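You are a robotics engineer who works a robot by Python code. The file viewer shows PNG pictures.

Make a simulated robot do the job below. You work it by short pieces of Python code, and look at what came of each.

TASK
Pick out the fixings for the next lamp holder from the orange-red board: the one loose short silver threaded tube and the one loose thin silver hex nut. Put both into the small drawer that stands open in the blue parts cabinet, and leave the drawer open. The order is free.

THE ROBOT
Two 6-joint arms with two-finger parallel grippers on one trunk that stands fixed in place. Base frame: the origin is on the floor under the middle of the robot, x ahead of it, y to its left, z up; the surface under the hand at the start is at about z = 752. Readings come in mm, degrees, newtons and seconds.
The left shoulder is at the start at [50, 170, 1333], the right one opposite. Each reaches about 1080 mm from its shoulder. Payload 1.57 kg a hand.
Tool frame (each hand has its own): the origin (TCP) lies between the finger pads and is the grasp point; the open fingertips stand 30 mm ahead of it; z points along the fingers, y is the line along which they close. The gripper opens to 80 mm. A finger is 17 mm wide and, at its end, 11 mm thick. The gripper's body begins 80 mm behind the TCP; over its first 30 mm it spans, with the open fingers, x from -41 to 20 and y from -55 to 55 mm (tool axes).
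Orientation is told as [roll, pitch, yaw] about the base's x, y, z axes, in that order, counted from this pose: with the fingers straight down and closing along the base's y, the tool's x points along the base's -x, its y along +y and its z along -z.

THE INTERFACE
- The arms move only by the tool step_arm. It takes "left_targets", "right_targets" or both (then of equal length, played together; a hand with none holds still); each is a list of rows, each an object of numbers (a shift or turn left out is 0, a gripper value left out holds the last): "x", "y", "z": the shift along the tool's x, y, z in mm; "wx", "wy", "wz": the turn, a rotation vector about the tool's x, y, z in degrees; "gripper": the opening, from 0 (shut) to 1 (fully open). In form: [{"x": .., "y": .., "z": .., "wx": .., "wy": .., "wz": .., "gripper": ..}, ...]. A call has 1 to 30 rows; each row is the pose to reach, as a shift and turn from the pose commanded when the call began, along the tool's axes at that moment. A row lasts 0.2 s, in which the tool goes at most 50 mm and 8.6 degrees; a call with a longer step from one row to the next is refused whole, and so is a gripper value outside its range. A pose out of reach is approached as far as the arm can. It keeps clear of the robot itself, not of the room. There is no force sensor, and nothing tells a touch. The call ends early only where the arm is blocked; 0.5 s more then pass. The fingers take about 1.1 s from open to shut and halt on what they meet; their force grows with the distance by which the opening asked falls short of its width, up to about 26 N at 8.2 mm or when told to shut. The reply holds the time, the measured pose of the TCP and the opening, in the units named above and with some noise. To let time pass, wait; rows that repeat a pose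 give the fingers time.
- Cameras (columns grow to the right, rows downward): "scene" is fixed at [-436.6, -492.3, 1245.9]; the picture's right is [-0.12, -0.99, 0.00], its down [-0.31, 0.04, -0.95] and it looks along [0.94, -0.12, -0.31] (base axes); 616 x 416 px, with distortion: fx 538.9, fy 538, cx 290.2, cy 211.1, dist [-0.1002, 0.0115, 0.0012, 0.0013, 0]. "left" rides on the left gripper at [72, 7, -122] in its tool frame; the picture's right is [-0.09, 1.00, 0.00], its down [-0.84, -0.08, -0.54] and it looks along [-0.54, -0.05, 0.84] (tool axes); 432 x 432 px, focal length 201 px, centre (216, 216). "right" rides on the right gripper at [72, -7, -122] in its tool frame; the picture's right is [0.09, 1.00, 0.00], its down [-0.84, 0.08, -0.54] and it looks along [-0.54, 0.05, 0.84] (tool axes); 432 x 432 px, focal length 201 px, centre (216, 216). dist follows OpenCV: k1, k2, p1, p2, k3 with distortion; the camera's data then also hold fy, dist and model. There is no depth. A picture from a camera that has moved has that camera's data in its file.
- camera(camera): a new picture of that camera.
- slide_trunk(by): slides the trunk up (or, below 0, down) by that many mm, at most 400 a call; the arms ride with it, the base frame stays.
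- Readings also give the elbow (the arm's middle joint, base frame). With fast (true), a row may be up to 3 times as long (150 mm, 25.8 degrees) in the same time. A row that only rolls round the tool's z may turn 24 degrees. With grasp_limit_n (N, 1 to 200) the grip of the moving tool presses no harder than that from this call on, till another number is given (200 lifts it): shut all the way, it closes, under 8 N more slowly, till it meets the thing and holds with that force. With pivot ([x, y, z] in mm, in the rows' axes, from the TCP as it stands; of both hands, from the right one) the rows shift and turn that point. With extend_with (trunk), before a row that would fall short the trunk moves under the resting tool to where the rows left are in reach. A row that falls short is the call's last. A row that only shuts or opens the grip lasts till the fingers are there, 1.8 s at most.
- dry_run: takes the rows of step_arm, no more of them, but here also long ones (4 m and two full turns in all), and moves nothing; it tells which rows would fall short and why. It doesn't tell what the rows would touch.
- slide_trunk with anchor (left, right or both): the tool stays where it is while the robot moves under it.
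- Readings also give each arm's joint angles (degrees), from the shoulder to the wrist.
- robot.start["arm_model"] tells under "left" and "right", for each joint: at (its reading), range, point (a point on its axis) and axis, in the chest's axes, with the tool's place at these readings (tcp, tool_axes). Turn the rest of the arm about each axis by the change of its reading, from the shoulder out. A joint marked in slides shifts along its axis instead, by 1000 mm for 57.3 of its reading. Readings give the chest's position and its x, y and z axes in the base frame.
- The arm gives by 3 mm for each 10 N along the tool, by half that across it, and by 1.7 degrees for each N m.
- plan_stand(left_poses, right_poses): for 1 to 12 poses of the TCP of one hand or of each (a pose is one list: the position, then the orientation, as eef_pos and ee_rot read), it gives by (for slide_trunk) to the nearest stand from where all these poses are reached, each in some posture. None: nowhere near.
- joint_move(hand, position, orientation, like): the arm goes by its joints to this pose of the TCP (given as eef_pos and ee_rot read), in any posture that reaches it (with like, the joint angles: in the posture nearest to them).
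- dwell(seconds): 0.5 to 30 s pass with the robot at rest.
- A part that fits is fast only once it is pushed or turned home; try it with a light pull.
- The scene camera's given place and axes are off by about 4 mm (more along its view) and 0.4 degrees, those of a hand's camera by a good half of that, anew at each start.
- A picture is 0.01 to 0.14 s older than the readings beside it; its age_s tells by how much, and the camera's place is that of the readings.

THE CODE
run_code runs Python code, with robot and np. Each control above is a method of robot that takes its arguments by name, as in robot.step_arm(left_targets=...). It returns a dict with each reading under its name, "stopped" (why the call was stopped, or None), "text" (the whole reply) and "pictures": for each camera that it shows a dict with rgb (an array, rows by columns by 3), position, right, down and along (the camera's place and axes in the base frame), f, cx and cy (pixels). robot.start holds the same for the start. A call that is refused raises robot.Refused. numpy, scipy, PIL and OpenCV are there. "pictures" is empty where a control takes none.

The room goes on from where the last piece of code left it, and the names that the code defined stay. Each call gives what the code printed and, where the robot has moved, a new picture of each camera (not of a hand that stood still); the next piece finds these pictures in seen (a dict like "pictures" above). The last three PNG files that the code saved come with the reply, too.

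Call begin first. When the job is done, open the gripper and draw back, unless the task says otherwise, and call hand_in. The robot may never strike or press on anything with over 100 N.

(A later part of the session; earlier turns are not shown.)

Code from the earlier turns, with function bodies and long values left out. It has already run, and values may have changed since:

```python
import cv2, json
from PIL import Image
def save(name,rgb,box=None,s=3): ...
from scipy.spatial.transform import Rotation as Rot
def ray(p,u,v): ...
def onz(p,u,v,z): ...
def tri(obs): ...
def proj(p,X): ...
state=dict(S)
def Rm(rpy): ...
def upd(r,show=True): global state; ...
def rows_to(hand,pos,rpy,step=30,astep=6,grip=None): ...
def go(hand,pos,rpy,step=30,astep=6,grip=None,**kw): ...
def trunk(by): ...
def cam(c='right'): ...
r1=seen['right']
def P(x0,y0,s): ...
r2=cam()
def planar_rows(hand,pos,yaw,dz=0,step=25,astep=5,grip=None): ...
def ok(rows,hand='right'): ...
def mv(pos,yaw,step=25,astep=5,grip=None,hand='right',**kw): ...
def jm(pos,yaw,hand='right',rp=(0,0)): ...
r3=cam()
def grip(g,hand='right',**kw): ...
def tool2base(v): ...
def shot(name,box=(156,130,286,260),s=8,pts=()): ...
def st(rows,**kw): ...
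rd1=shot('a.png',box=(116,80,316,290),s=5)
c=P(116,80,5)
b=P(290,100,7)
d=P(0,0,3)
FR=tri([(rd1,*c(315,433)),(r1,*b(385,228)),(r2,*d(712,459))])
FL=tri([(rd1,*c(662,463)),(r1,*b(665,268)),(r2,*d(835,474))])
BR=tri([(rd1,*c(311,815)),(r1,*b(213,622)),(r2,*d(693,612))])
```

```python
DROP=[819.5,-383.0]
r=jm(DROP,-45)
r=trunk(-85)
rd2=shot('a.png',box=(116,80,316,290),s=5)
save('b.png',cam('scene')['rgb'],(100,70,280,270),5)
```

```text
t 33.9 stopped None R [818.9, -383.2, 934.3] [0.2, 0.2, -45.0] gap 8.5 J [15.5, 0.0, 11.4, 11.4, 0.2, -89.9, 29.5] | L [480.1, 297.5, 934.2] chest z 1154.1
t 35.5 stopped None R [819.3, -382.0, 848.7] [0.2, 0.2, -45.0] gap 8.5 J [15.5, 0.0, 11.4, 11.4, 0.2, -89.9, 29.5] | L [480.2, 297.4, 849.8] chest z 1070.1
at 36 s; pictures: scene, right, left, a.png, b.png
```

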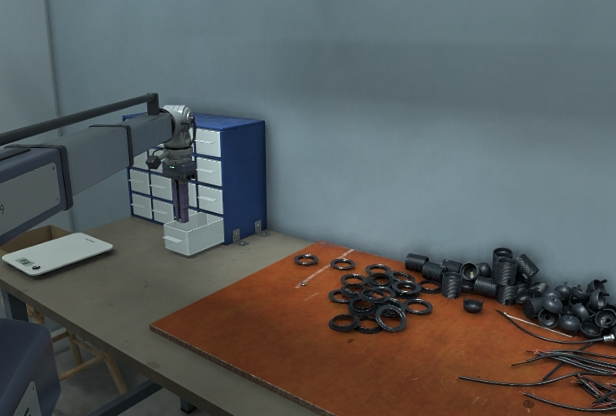

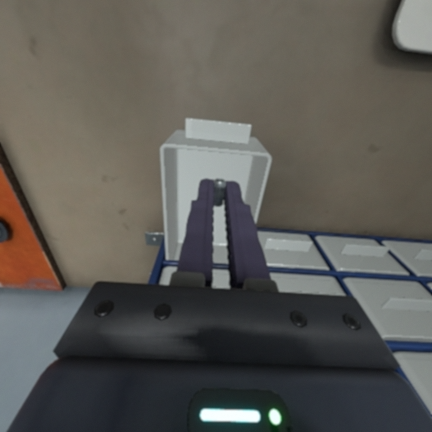

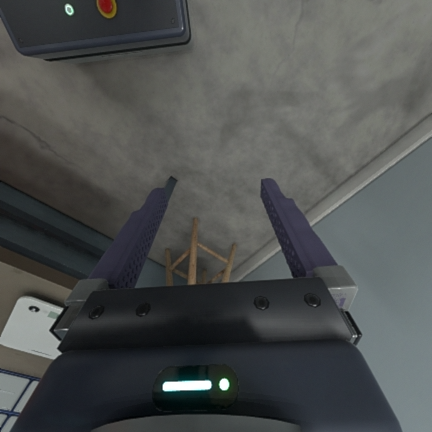

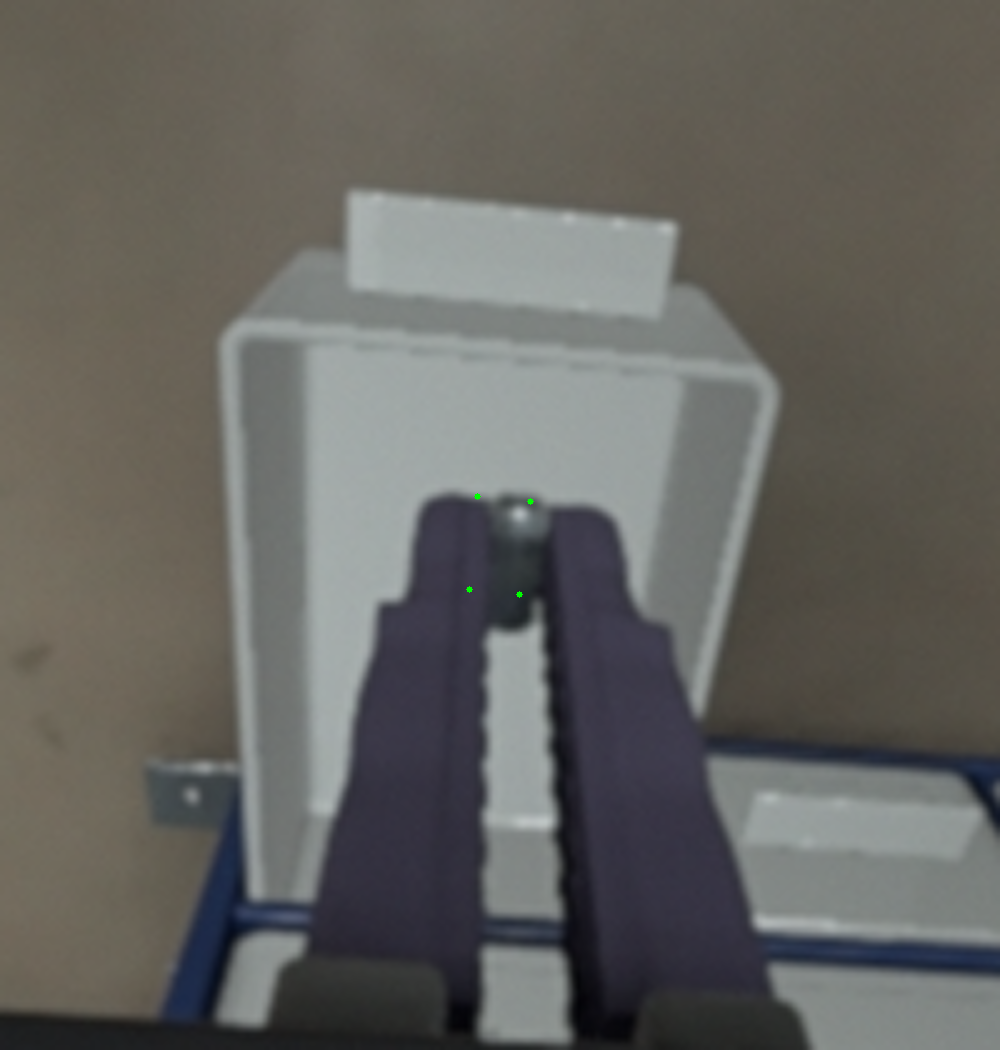

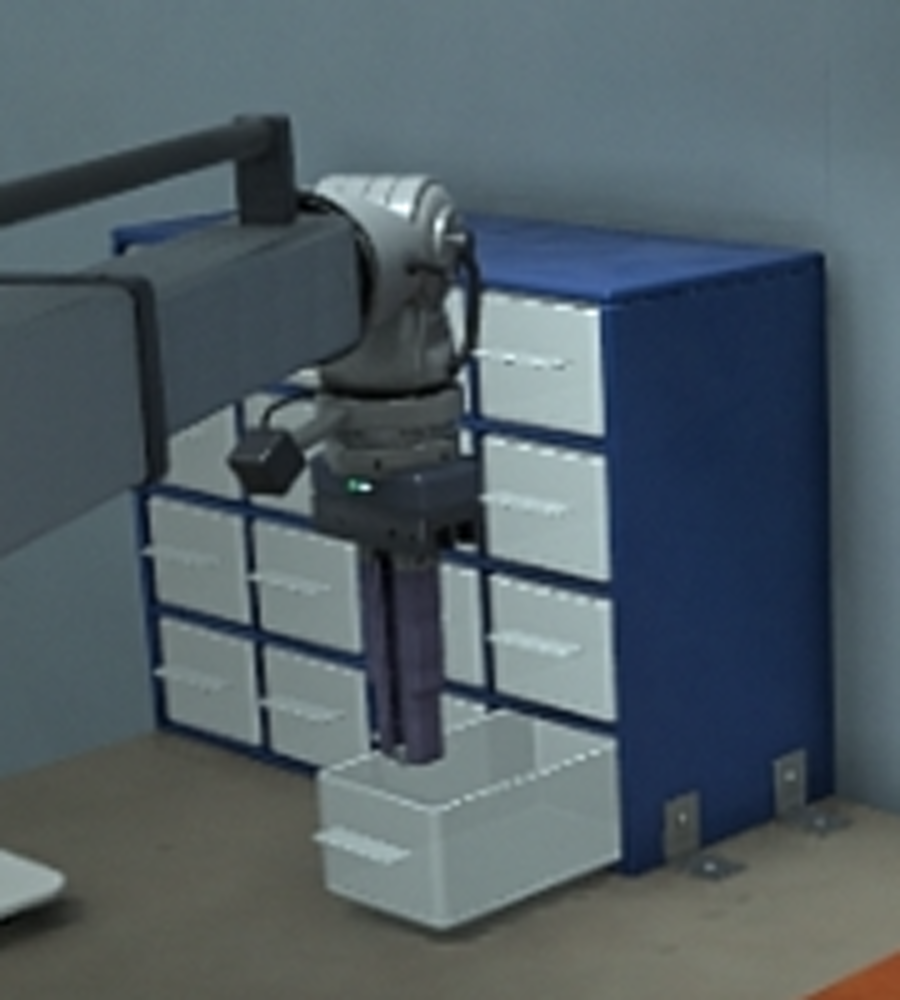

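```python
print(tri([(rd1,*c(315,433)),(rd2,*c(220,318)),(r1,*b(385,228))]),tri([(rd1,*c(662,463)),(rd2,*c(783,370)),(r1,*b(665,268))]))
n=np.array([0.709,0.705,0])
for z in (806,809,812): print('rim',z,[round(float((onz(rd2,*c(*q),z)-np.array([*DROP,0]))@n),1) for q in [(240,380),(759,410)]])
for z in (742,746,750,754): print('floor',z,[round(float((onz(rd2,*c(*q),z)-np.array([*DROP,0]))@n),1) for q in [(306,380),(678,410)]])
r=trunk(-45)
rd3=shot('a.png',box=(116,80,316,290),s=5)
save('b.png',cam('scene')['rgb'],(100,70,280,270),5)
```

```text
(array([ 764.6, -390.5,  814.2]), [0.42, 0.91, 0.81]) (array([ 828.8, -329.8,  807.6]), [0.31, 0.3, 0.45])
rim 806 [-43.8, 42.0]
rim 809 [-43.2, 41.1]
rim 812 [-42.5, 40.2]
floor 742 [-43.4, 42.1]
floor 746 [-42.8, 41.3]
floor 750 [-42.1, 40.4]
floor 754 [-41.5, 39.6]
t 36.7 stopped None R [819.4, -383.3, 802.9] [0.2, 0.2, -45.0] gap 8.5 J [15.5, 0.0, 11.4, 11.4, 0.2, -89.9, 29.4] | L [480.7, 299.4, 803.8] chest z 1024.4
at 37 s; pictures: scene, right, left, a.png, b.png
```

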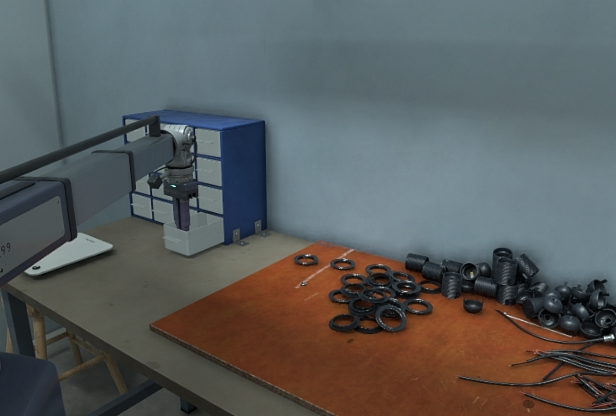

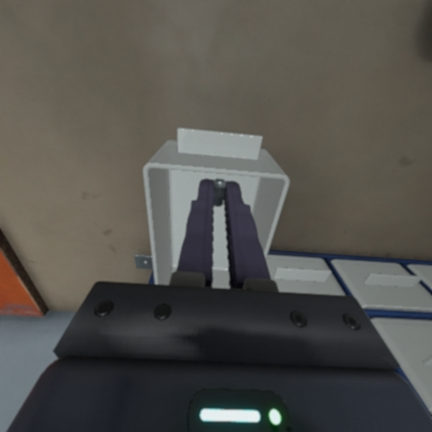

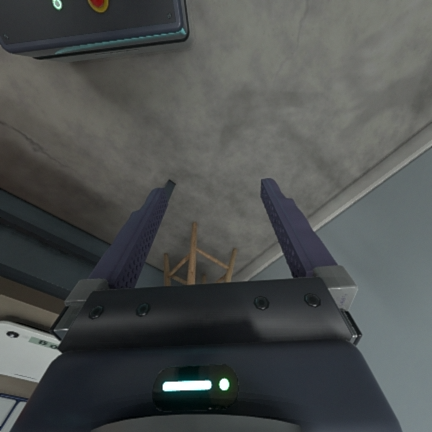

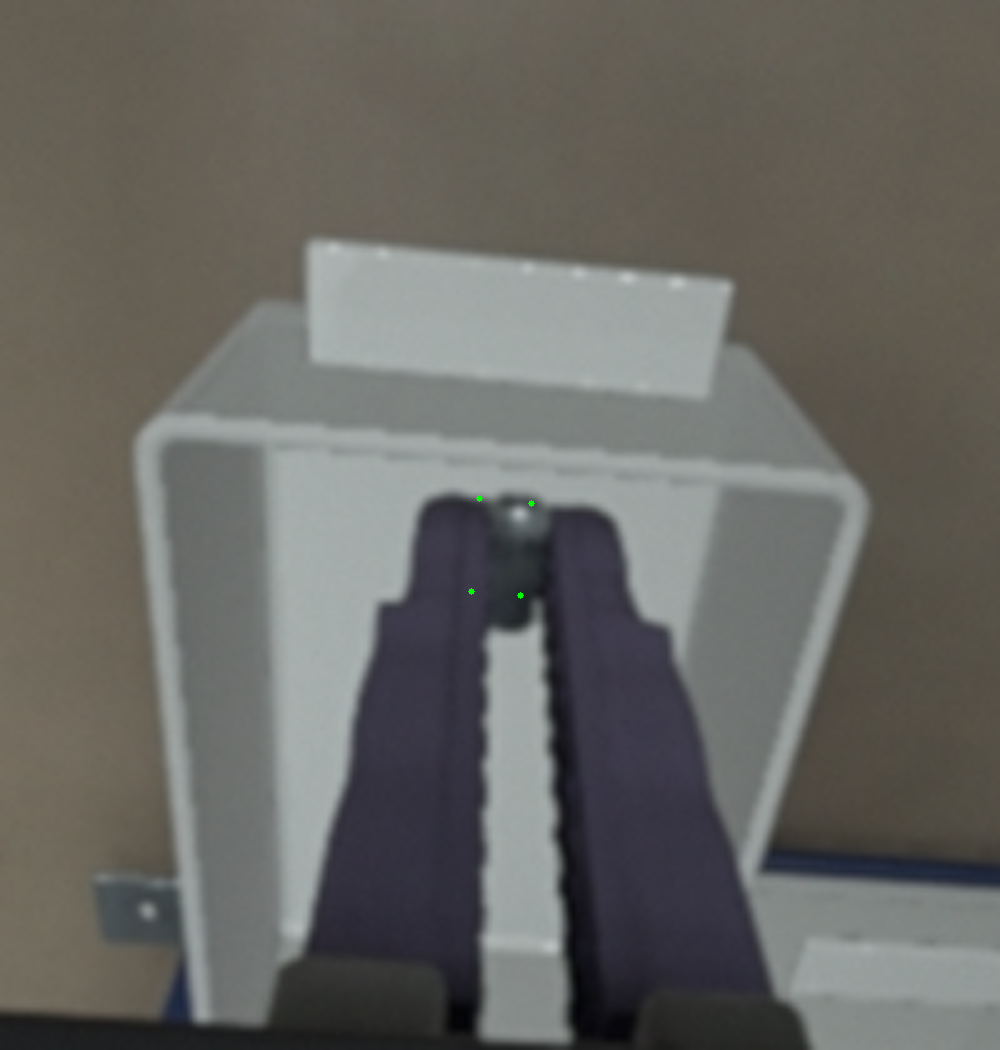

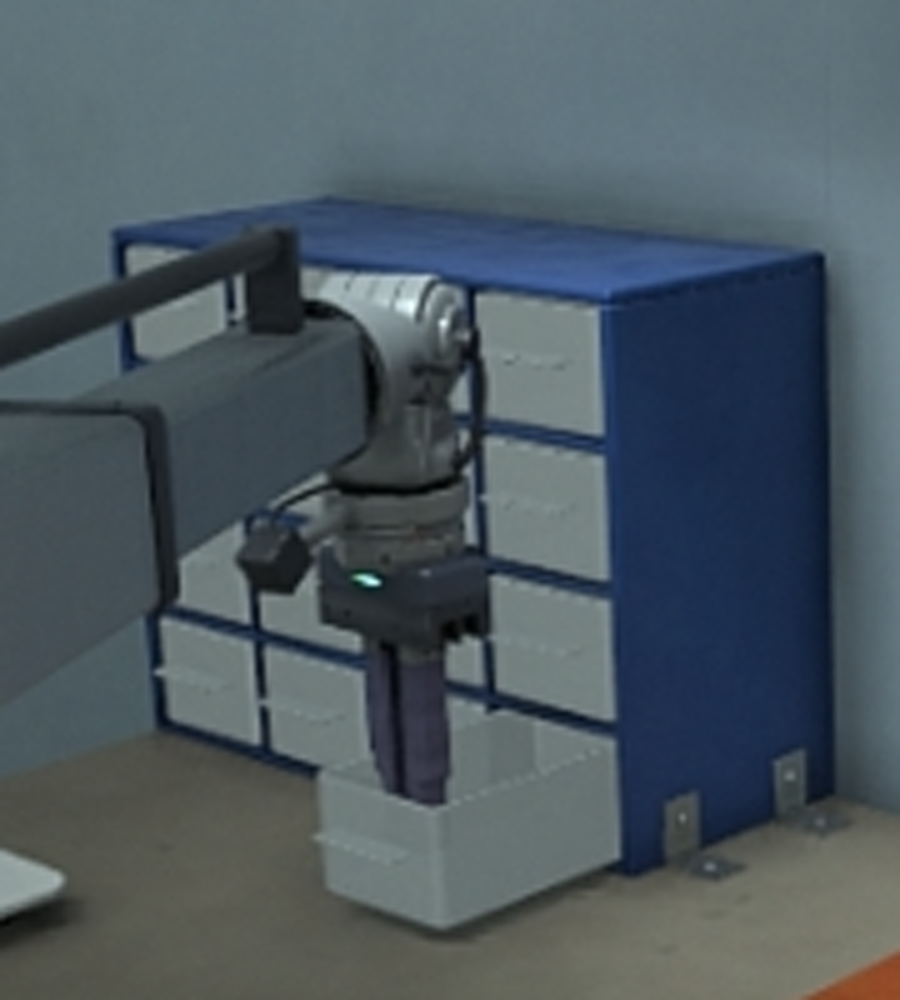

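```python
r=st([dict(x=-2,y=-5),dict(x=-3,y=-10)])
r=trunk(-20)
rd4=shot('a.png',box=(116,80,316,290),s=5)
r=grip(0.2)
upd(robot.dwell(seconds=1.0))
r=trunk(30)
rd5=shot('b.png',box=(116,80,316,290),s=5)
```

```text
t 37.5 stopped None R [815.1, -392.9, 804.4] [0.2, 0.2, -45.0] gap 8.5 J [16.3, 0.0, 11.3, 11.3, 0.2, -89.9, 28.7] | L [480.8, 299.3, 803.8] chest z 1024.4
t 38.4 stopped None R [815.4, -391.0, 784.6] [0.2, 0.2, -45.0] gap 8.5 J [16.2, 0.0, 11.3, 11.3, 0.2, -89.9, 28.8] | L [480.0, 298.5, 784.1] chest z 1002.4
t 39.0 stopped None R [815.9, -391.2, 784.3] [0.2, 0.2, -45.0] gap 16.6 J [16.2, 0.0, 11.4, 11.4, 0.2, -90.0, 28.8] | L [480.3, 298.3, 784.0] chest z 1002.3
t 40.0 stopped None R [815.8, -391.1, 784.4] [0.2, 0.2, -45.0] gap 16.6 J [16.2, 0.0, 11.4, 11.4, 0.2, -90.0, 28.8] | L [480.2, 298.3, 784.1] chest z 1002.4
t 41.0 stopped None R [815.6, -391.0, 813.2] [0.2, 0.2, -45.0] gap 16.6 J [16.2, 0.0, 11.3, 11.3, 0.2, -90.0, 28.7] | L [480.2, 297.7, 813.8] chest z 1033.1
at 41 s; pictures: scene, right, left, a.png, b.png
```

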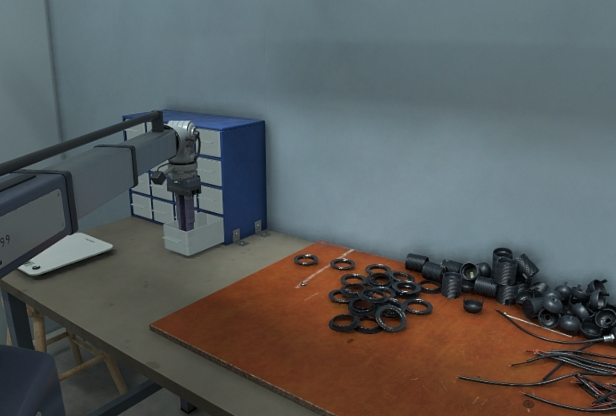

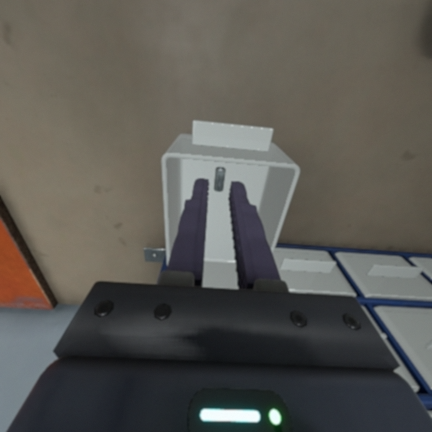

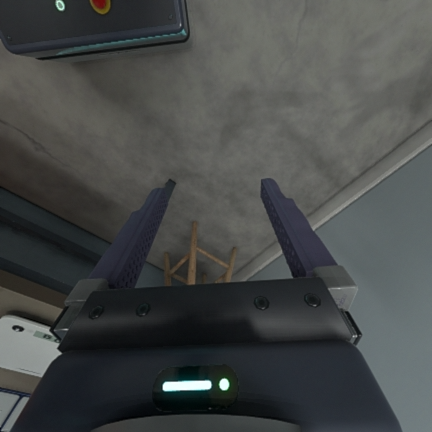

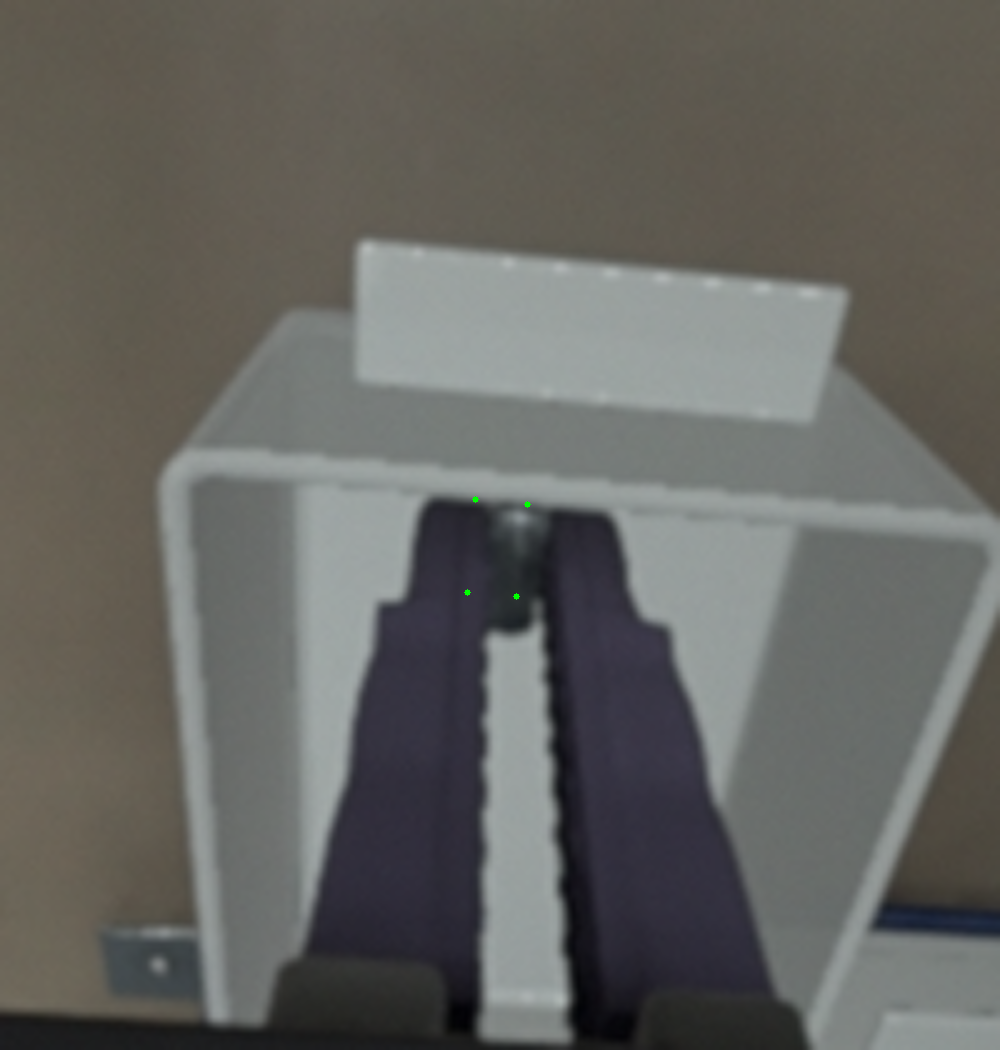

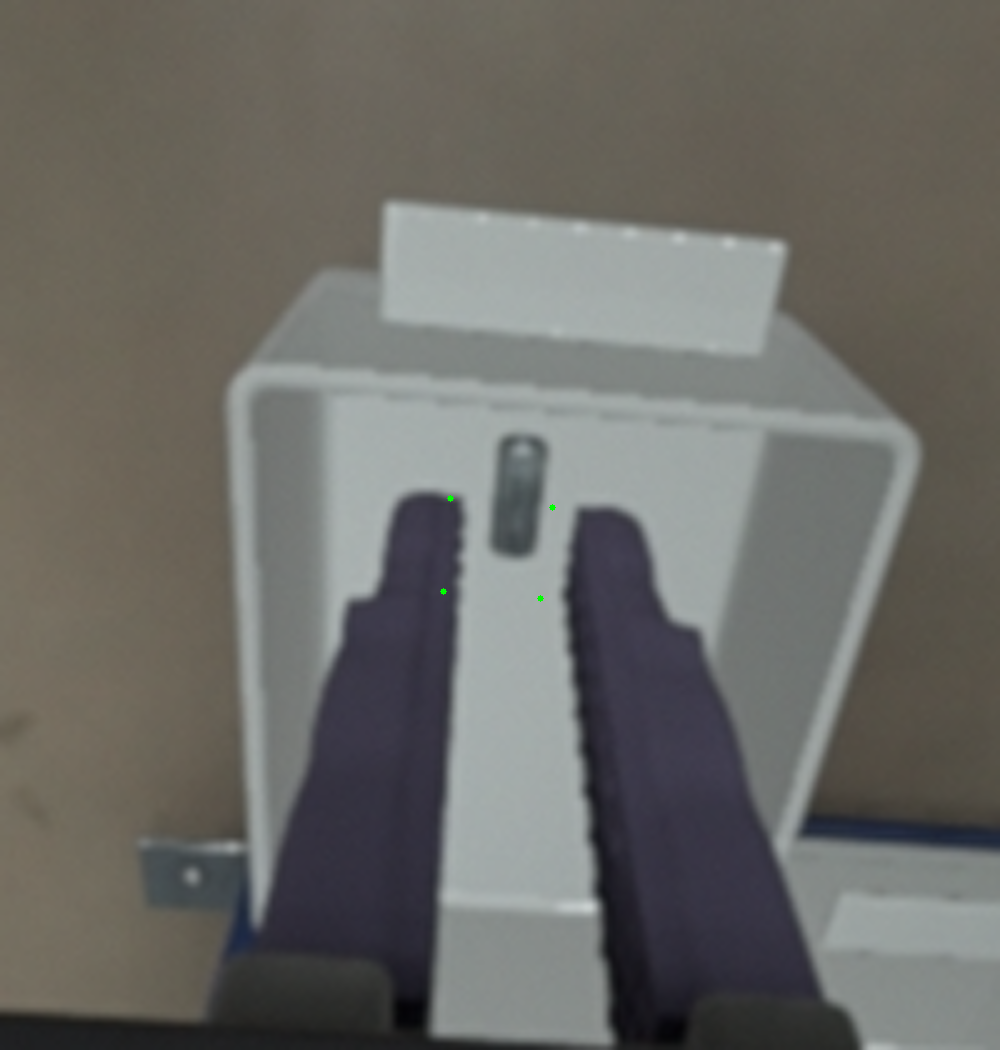

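```python
r=trunk(85)
r=jm([740,-350],-45)
r=jm([569,-641],-45)
r=grip(0.4)
n1=shot('a.png',box=(156,110,286,240),s=8,pts=[[*state['right_eef_pos'][:2],754]])
r=trunk(-85)
n2=shot('b.png',box=(176,150,266,240),s=12,pts=[[*state['right_eef_pos'][:2],754]])
```

```text
t 42.6 stopped None R [815.1, -391.6, 898.4] [0.2, 0.2, -45.0] gap 16.6 J [16.2, 0.0, 11.4, 11.4, 0.2, -90.0, 28.7] | L [480.8, 299.2, 898.1] chest z 1119.0
t 43.7 stopped None R [739.2, -349.8, 898.0] [0.2, 0.1, -45.0] gap 16.6 J [14.7, 0.0, 8.9, 8.9, 0.2, -89.9, 30.3] | L [480.7, 299.2, 898.2] chest z 1119.0
t 46.2 stopped None R [568.5, -641.2, 897.7] [0.2, 0.1, -44.9] gap 16.6 J [42.3, 0.0, 8.6, 8.6, 0.2, -90.1, 2.7] | L [480.1, 297.8, 897.8] chest z 1119.0
t 47.0 stopped None R [570.0, -639.9, 897.2] [0.2, 0.1, -44.9] gap 32.2 J [42.2, 0.0, 8.6, 8.6, 0.2, -90.1, 2.7] | L [480.1, 297.8, 897.8] chest z 1119.0
t 48.5 stopped None R [569.8, -641.5, 814.1] [0.2, 0.1, -44.9] gap 32.2 J [42.2, 0.0, 8.6, 8.6, 0.2, -90.1, 2.7] | L [479.6, 298.3, 814.0] chest z 1033.6
at 49 s; pictures: scene, right, a.png, b.png
```

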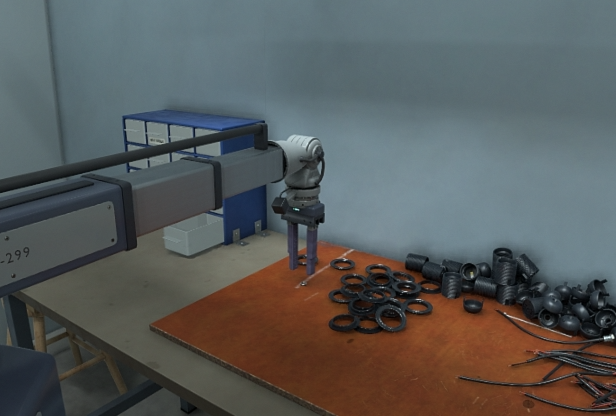

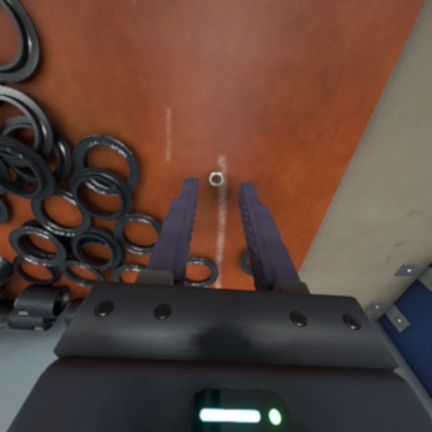

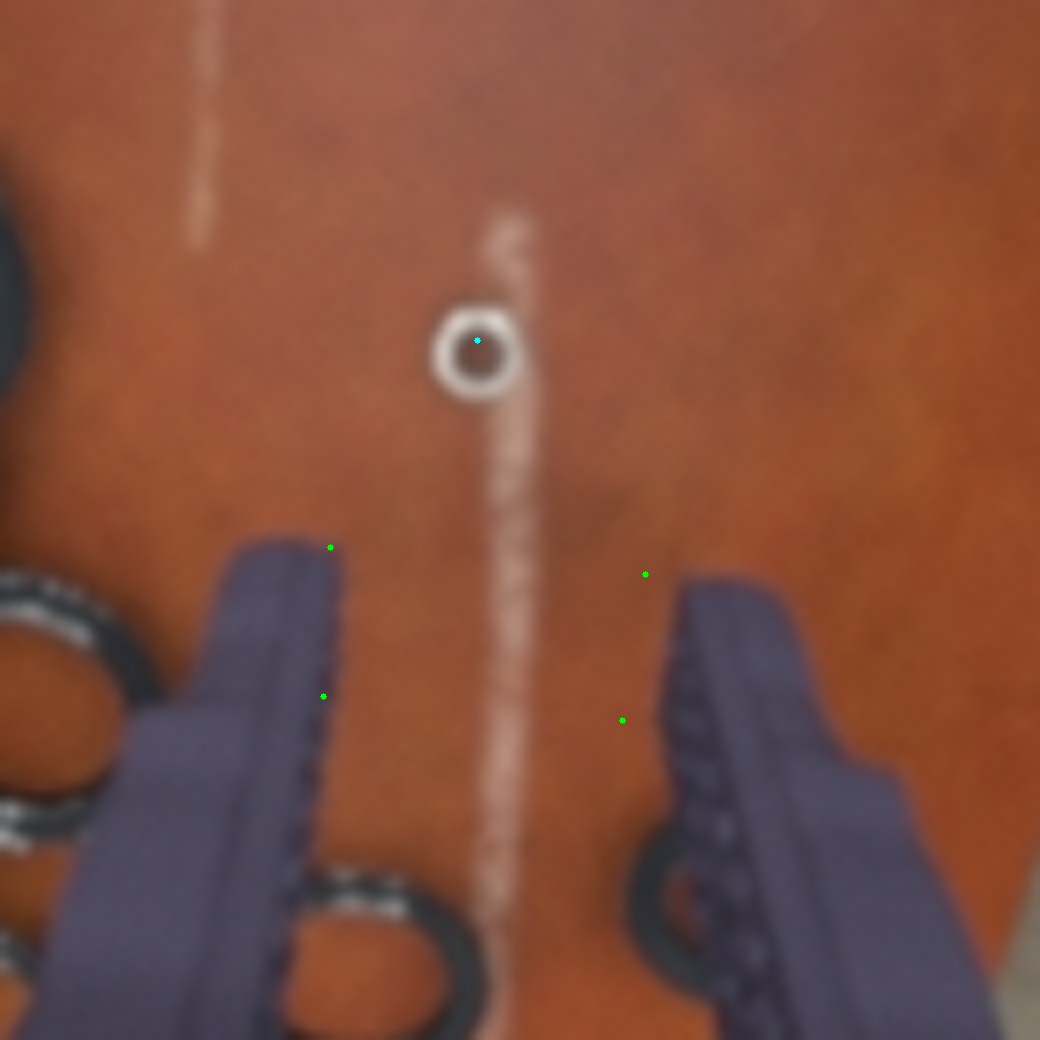

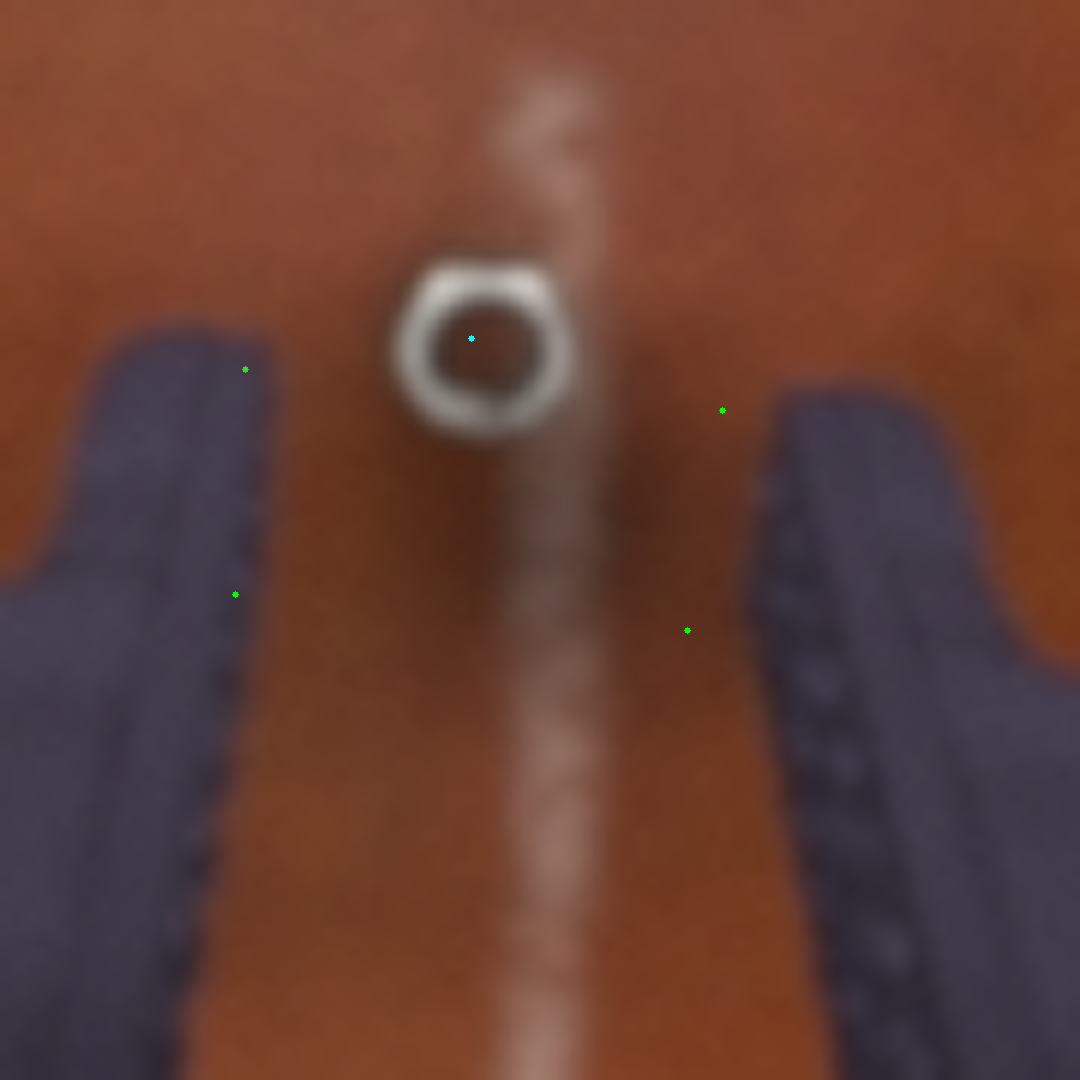

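```python
def rect(p,ctr,z,half=14,s=30,rgb=None):
    g=np.arange(-half*s,half*s)/s
    Y,X=np.meshgrid(-g,-g)   # up = +x, left = +y
    D=np.stack([ctr[0]+X,ctr[1]+Y,np.full_like(X,z)],-1)-p['position']
    zz=D@p['along'];u=p['cx']+p['f']*(D@p['right'])/zz-0.5;v=p['cy']+p['f']*(D@p['down'])/zz-0.5
    return cv2.remap(p['rgb'] if rgb is None else rgb,u.astype(np.float32),v.astype(np.float32),cv2.INTER_CUBIC),X,Y
def avgcam(n=6):
    ps=[cam() for _ in range(n)]
    p=dict(ps[0]);p['rgb']=np.mean([q['rgb'] for q in ps],0).astype(np.float32)
    for k in('position','right','down','along'):p[k]=np.mean([q[k] for q in ps],0)
    return p
e=P(176,150,12);f_=P(156,110,8)
print(tri([(n1,*f_(478,354)),(n2,*e(487,349)),(r1,657.5/3.5,40+324/3.5),(r2,302/3,454/3),(r3,1357/3.5,442/3.5)]))
pa=avgcam()
ctr=onz(pa,*e(487,349),755);print(ctr)
im,X,Y=rect(pa,ctr,755)
Image.fromarray(np.clip(im,0,255).astype(np.uint8)).save('a.png')
def hexang(im,X,Y):
    Bl=im[...,2];rr=np.hypot(X,Y);th=np.arctan2(Y,X)
    m=(rr>6.5)&(rr<9.5)
    z=(Bl*np.exp(6j*th))[m].sum()/m.sum()
    return np.degrees(np.angle(z))/6,abs(z)
print('corner angle',hexang(im,X,Y))
```

```text
(array([ 570.5, -640.9,  754.6]), [1.14, 0.55, 0.71, 1.51, 0.96])
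[ 571.  -640.9  755. ]
corner angle (np.float64(-12.157671469692744), np.float64(2.831362650165459))
at 49 s; pictures: a.png
```

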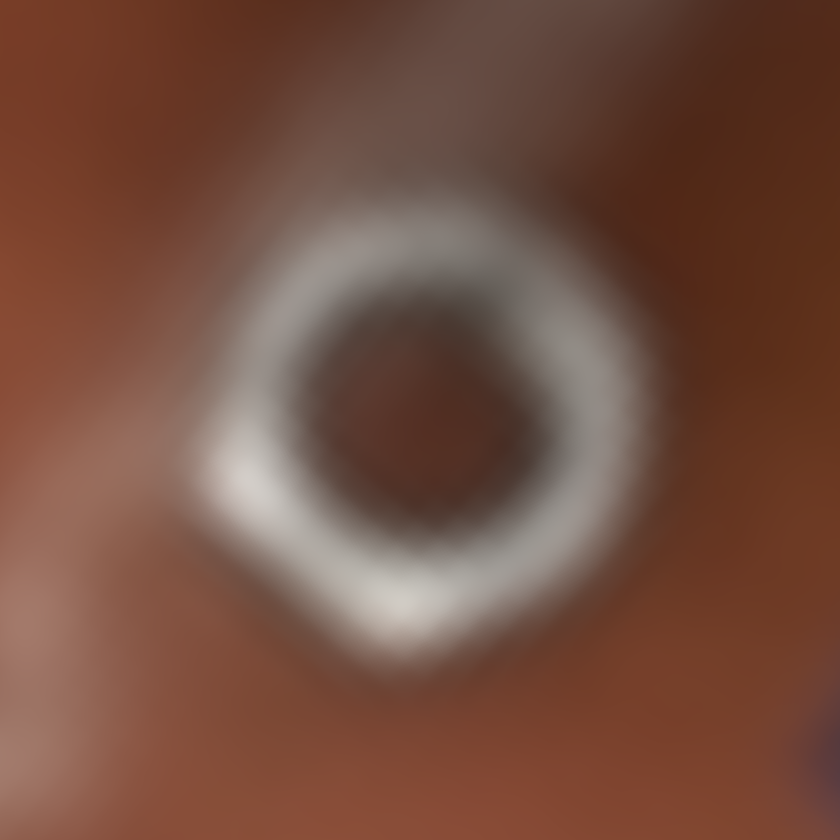

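```python
r=jm([569.4,-643.0],-70.5)
r=trunk(-24)
n3=shot('a.png',box=(176,150,266,240),s=12)
save('b.png',cam('scene')['rgb'],(275,250,335,300),14)
```

```text
t 50.2 stopped None R [569.6, -642.6, 813.9] [0.0, 0.0, -70.3] gap 32.2 J [42.3, 0.0, 8.7, 8.7, -0.1, -90.0, 28.0] | L [479.6, 298.1, 813.9] chest z 1033.5
t 51.2 stopped None R [569.7, -643.2, 790.6] [0.0, 0.0, -70.3] gap 32.2 J [42.2, 0.0, 8.7, 8.7, -0.1, -90.0, 28.0] | L [479.7, 298.9, 788.7] chest z 1011.1
at 51 s; pictures: scene, right, left, a.png, b.png
```

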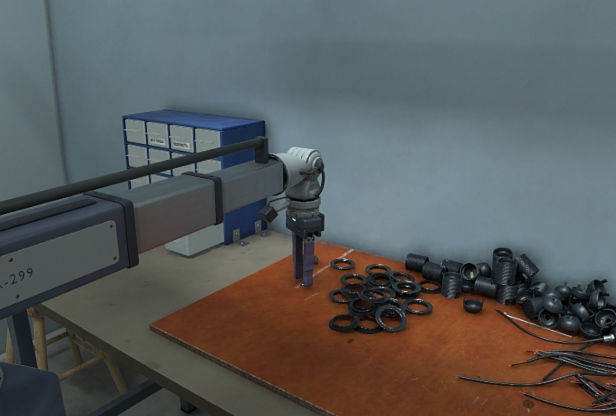

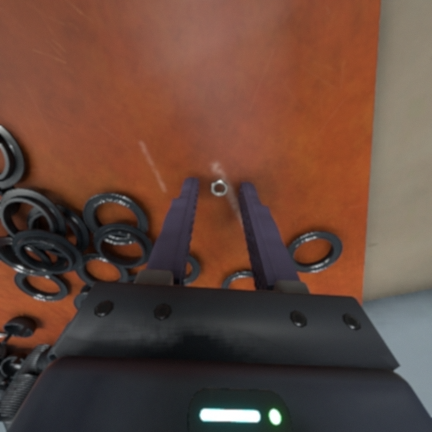

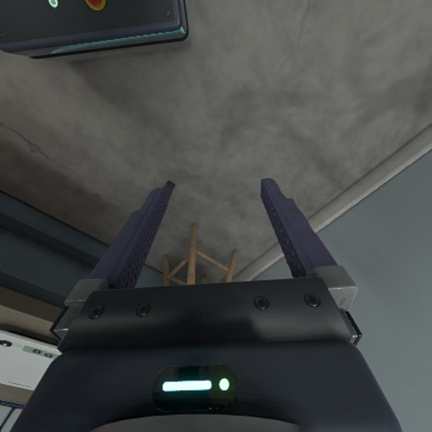

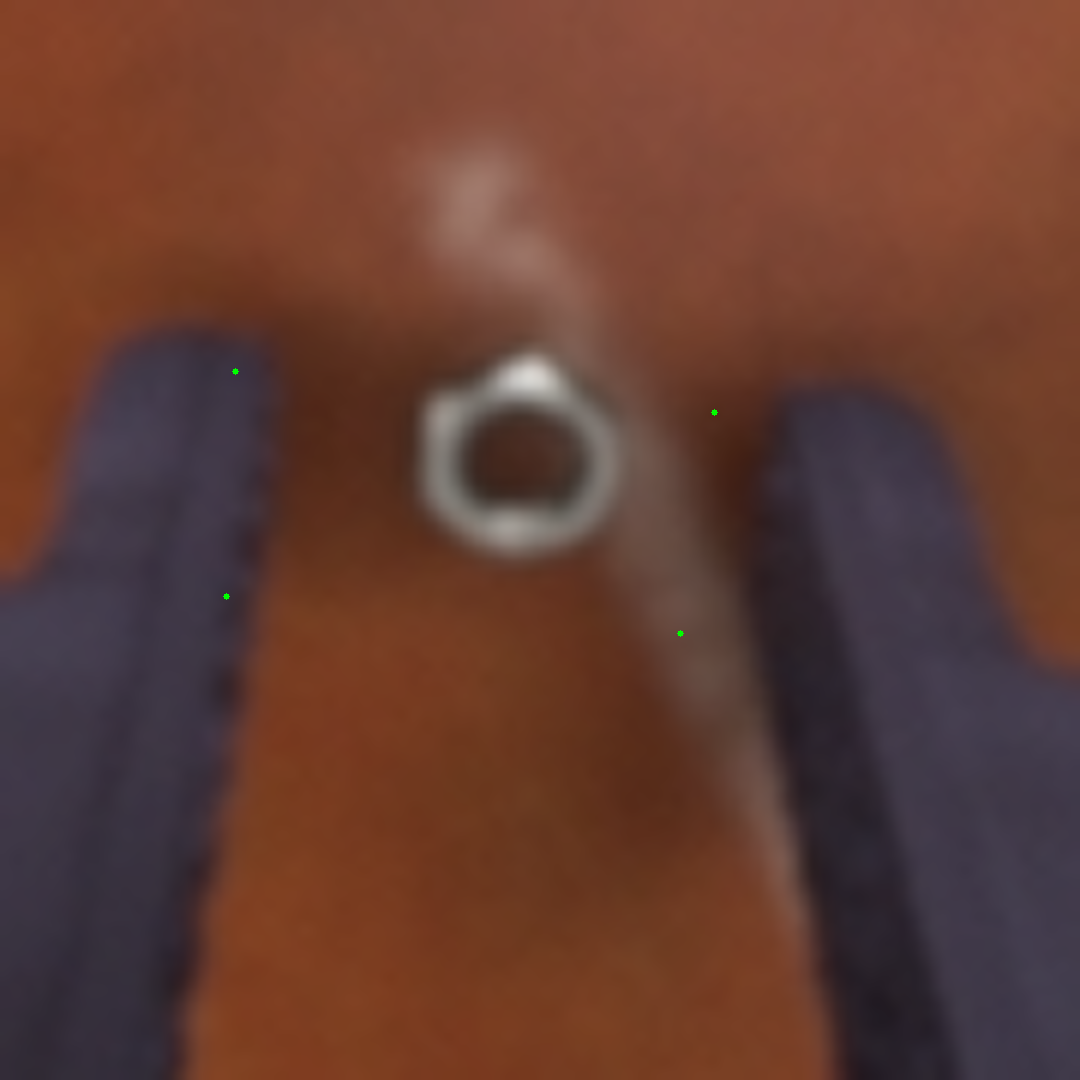

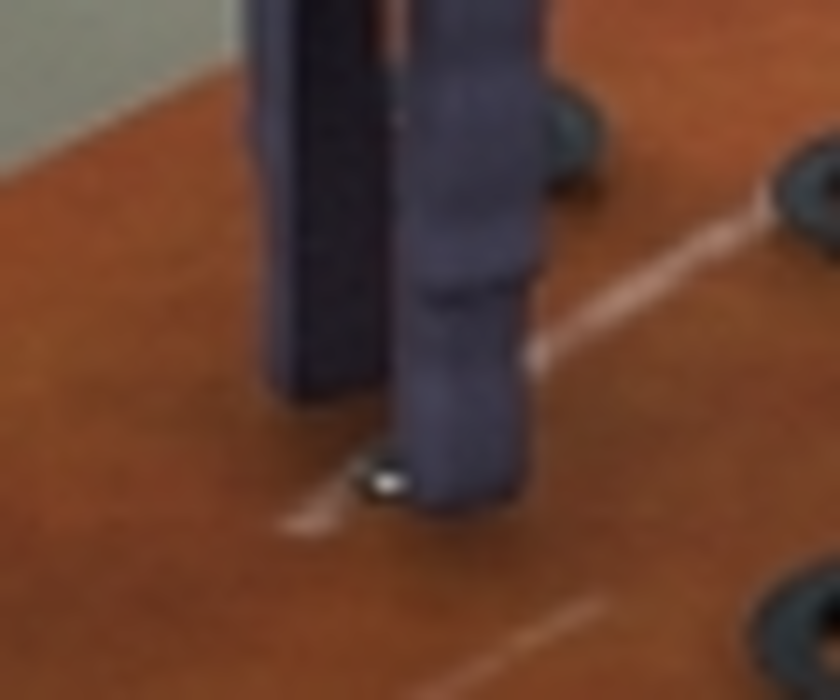

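```python
ref=avgcam(4)
c0=np.array(state['right_eef_pos'][:2])
def gray(p): 
    g=np.asarray(p['rgb'],np.float32)@np.array([.3,.4,.3],np.float32)
    return cv2.GaussianBlur(g,(0,0),0.8)-cv2.GaussianBlur(g,(0,0),5)
mask=np.zeros((432,432),np.uint8);mask[5:172,45:420]=1;mask[172:275,285:400]=1;mask[172:200,205:235]=1;mask[140:200,130:172]=1
from scipy.optimize import least_squares
from scipy.ndimage import map_coordinates
vv,uu=np.nonzero(mask)
Dr=ref['along'][None]+((uu+.5-216)/ref['f'])[:,None]*ref['right']+((vv+.5-216)/ref['f'])[:,None]*ref['down']
PW=Dr*((752-ref['position'][2])/Dr[:,2])[:,None]
gref=gray(ref)[vv,uu]
def descent(p,z0):
    g=gray(p)
    def res(q):
        D=Rot.from_rotvec(np.array(q[3:6])/200).apply(PW-q[:3]);zz=D@ref['along']
        u=216+ref['f']*(D@ref['right'])/zz-.5;v=216+ref['f']*(D@ref['down'])/zz-.5
        return map_coordinates(g,[v,u],order=1,mode='nearest')-gref
    s=least_squares(res,[0.01,0.01,z0,0.01,0.01,0.01],diff_step=None,loss='soft_l1',f_scale=2,x_scale=1)
    return np.round(s.x,2).tolist(),round(float(np.sqrt(np.mean(s.fun**2))),2)
print(descent(avgcam(3),0.01))
tot=0;z=0
for by in [-3,-2,-2]:
    trunk(by);tot+=by
    q,er=descent(avgcam(3),z+by);z=q[2];print(tot,q,er)
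n4=shot('a.png',box=(176,150,266,240),s=12)
```

```text
([-0.08, -0.01, -0.03, 0.0, 0.07, -0.03], 0.2)
t 51.7 stopped None R [570.2, -642.9, 786.2] [0.0, 0.0, -70.3] gap 32.2 J [42.3, 0.0, 8.7, 8.7, -0.1, -90.0, 28.0] | L [480.4, 297.5, 787.1] chest z 1006.6
-3 [0.01, -0.45, -3.05, -0.01, -0.09, -0.06] 0.78
t 52.6 stopped None R [570.8, -642.5, 783.8] [0.0, 0.0, -70.3] gap 32.2 J [42.3, 0.0, 8.6, 8.6, -0.1, -90.0, 28.0] | L [480.7, 299.5, 785.3] chest z 1004.1
-5 [-0.62, -0.19, -4.97, -0.21, -0.02, -0.05] 0.86
t 53.1 stopped None R [569.1, -643.4, 783.4] [0.0, 0.0, -70.3] gap 32.2 J [42.3, 0.0, 8.7, 8.7, -0.1, -90.0, 28.0] | L [480.3, 297.7, 783.6] chest z 1004.0
-7 [-0.33, -0.7, -6.37, -0.34, -0.05, -0.03] 0.79
at 53 s; pictures: scene, right, left, a.png
```

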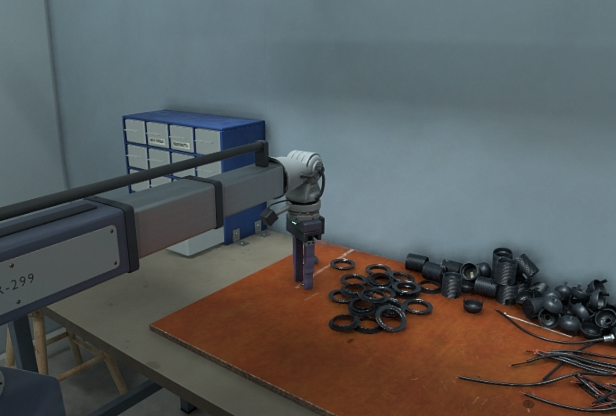

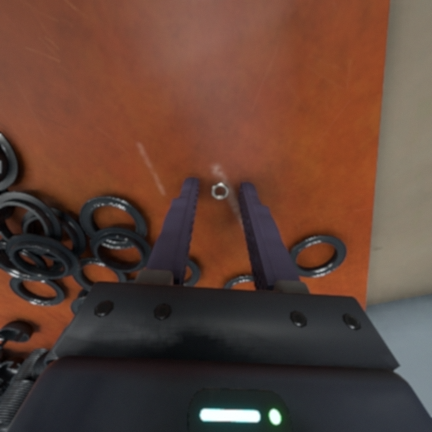

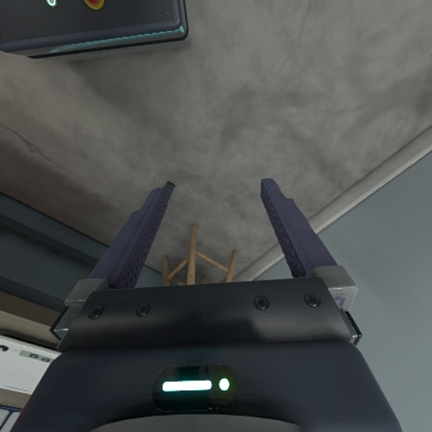

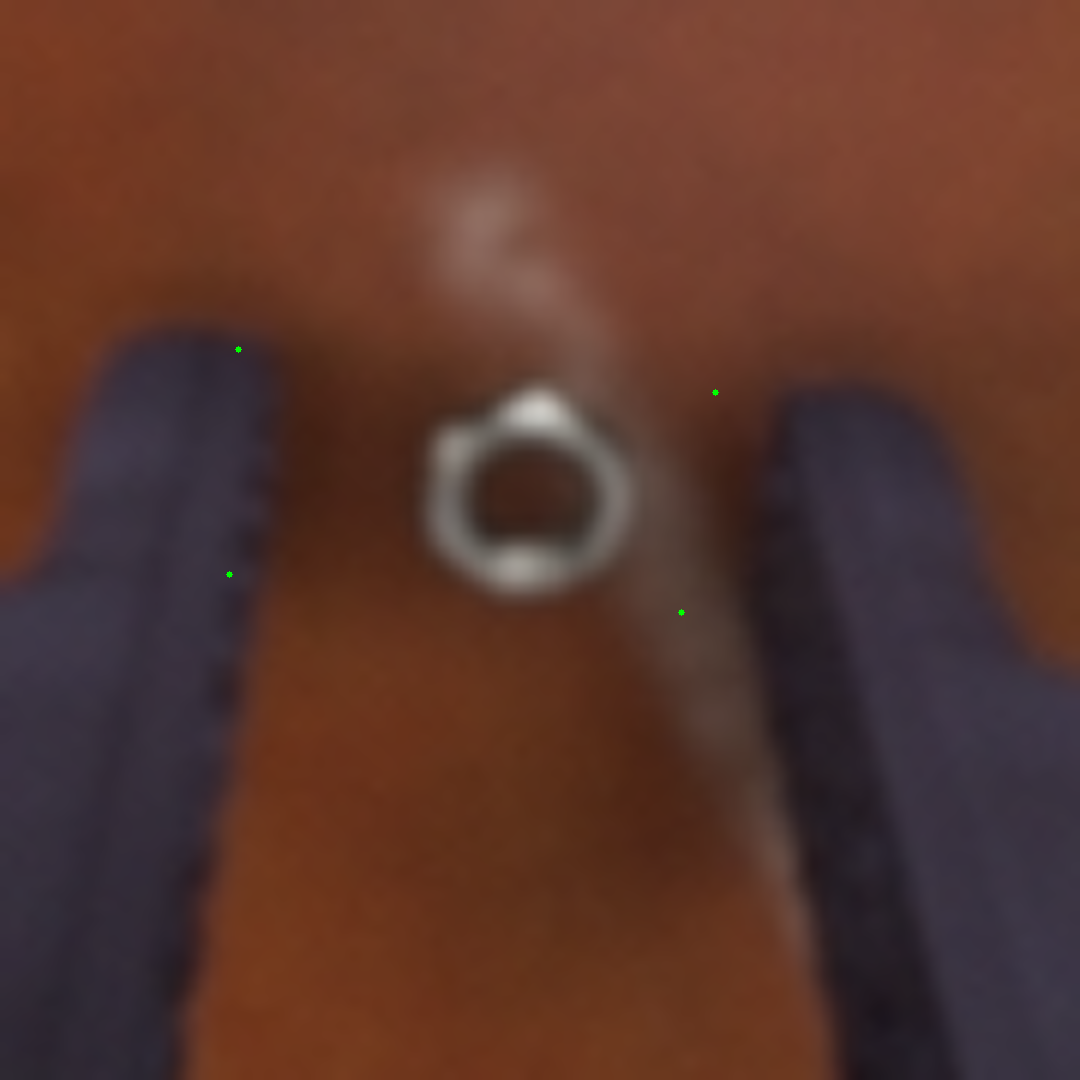

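```python
for by in [-1.6]:
    trunk(by);tot+=by
    q,er=descent(avgcam(3),z+by);z=q[2];print(tot,q,er)
print(state['text'])
n5=shot('a.png',box=(176,150,266,240),s=12)
```

```text
t 53.7 stopped None R [568.8, -644.0, 782.6] [0.1, -0.1, -70.3] gap 32.2 J [42.3, 0.0, 8.7, 8.7, -0.1, -89.9, 28.0] | L [480.5, 297.5, 782.6] chest z 1002.2
-8.6 [-0.47, -0.5, -7.75, -0.19, 0.35, 0.02] 0.88
t: 53.7
left_eef_pos: [480.5, 297.5, 782.6]
left_ee_rot: [0.0, 0.0, 0.0]
left_finger_gap: 79.8
left_joint angles: [16.6, 0.0, 0.6, 2.2, 0.0, -90.0, -16.5]
left_elbow: [382.9, 269.1, 1005.0]
right_eef_pos: [568.8, -644.0, 782.6]
right_ee_rot: [0.1, -0.1, -70.3]
right_finger_gap: 32.2
right_joint angles: [42.3, 0.0, 8.7, 8.7, -0.1, -89.9, 28.0]
right_elbow: [495.7, -576.6, 1004.9]
trunk travel left (down, up): [-507.0, 463.0]
chest position: [-0.3, -1.1, 1002.2]
chest axes: [[1.0, -0.0001, 0.0002], [0.0001, 1.0, 0.0002], [-0.0002, -0.0002, 1.0]]
at 54 s; pictures: scene, a.png
```

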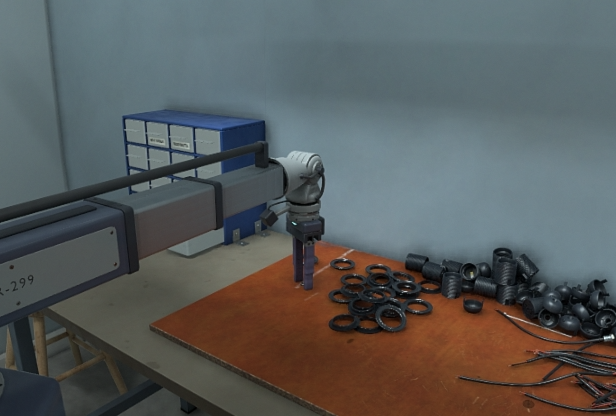

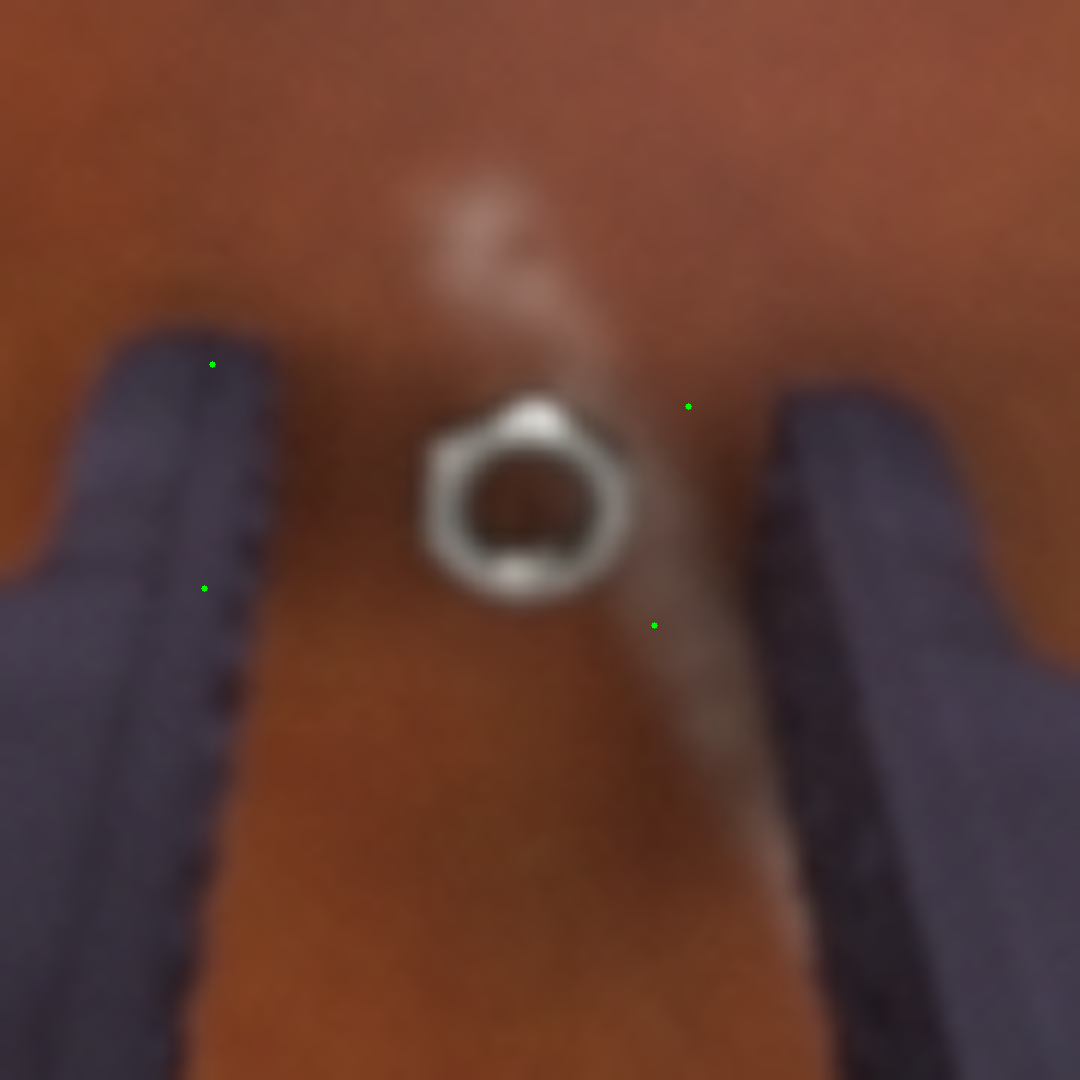

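```python
for by in [-1.5]:
    trunk(by);tot+=by
    q,er=descent(avgcam(3),z+by/2);z=q[2];print(tot,q,er)
print(state['trunk travel left (down, up)'])
n5=shot('a.png',box=(176,150,266,240),s=12)
```

```text
t 54.4 stopped None R [568.7, -644.0, 782.6] [0.1, -0.1, -70.3] gap 32.2 J [42.3, 0.0, 8.7, 8.7, 0.0, -90.0, 28.0] | L [479.3, 298.7, 781.3] chest z 1000.1
-10.1 [-0.46, -0.62, -7.73, -0.33, 0.35, 0.02] 0.76
[-506.0, 464.0]
at 54 s; pictures: scene, a.png
```

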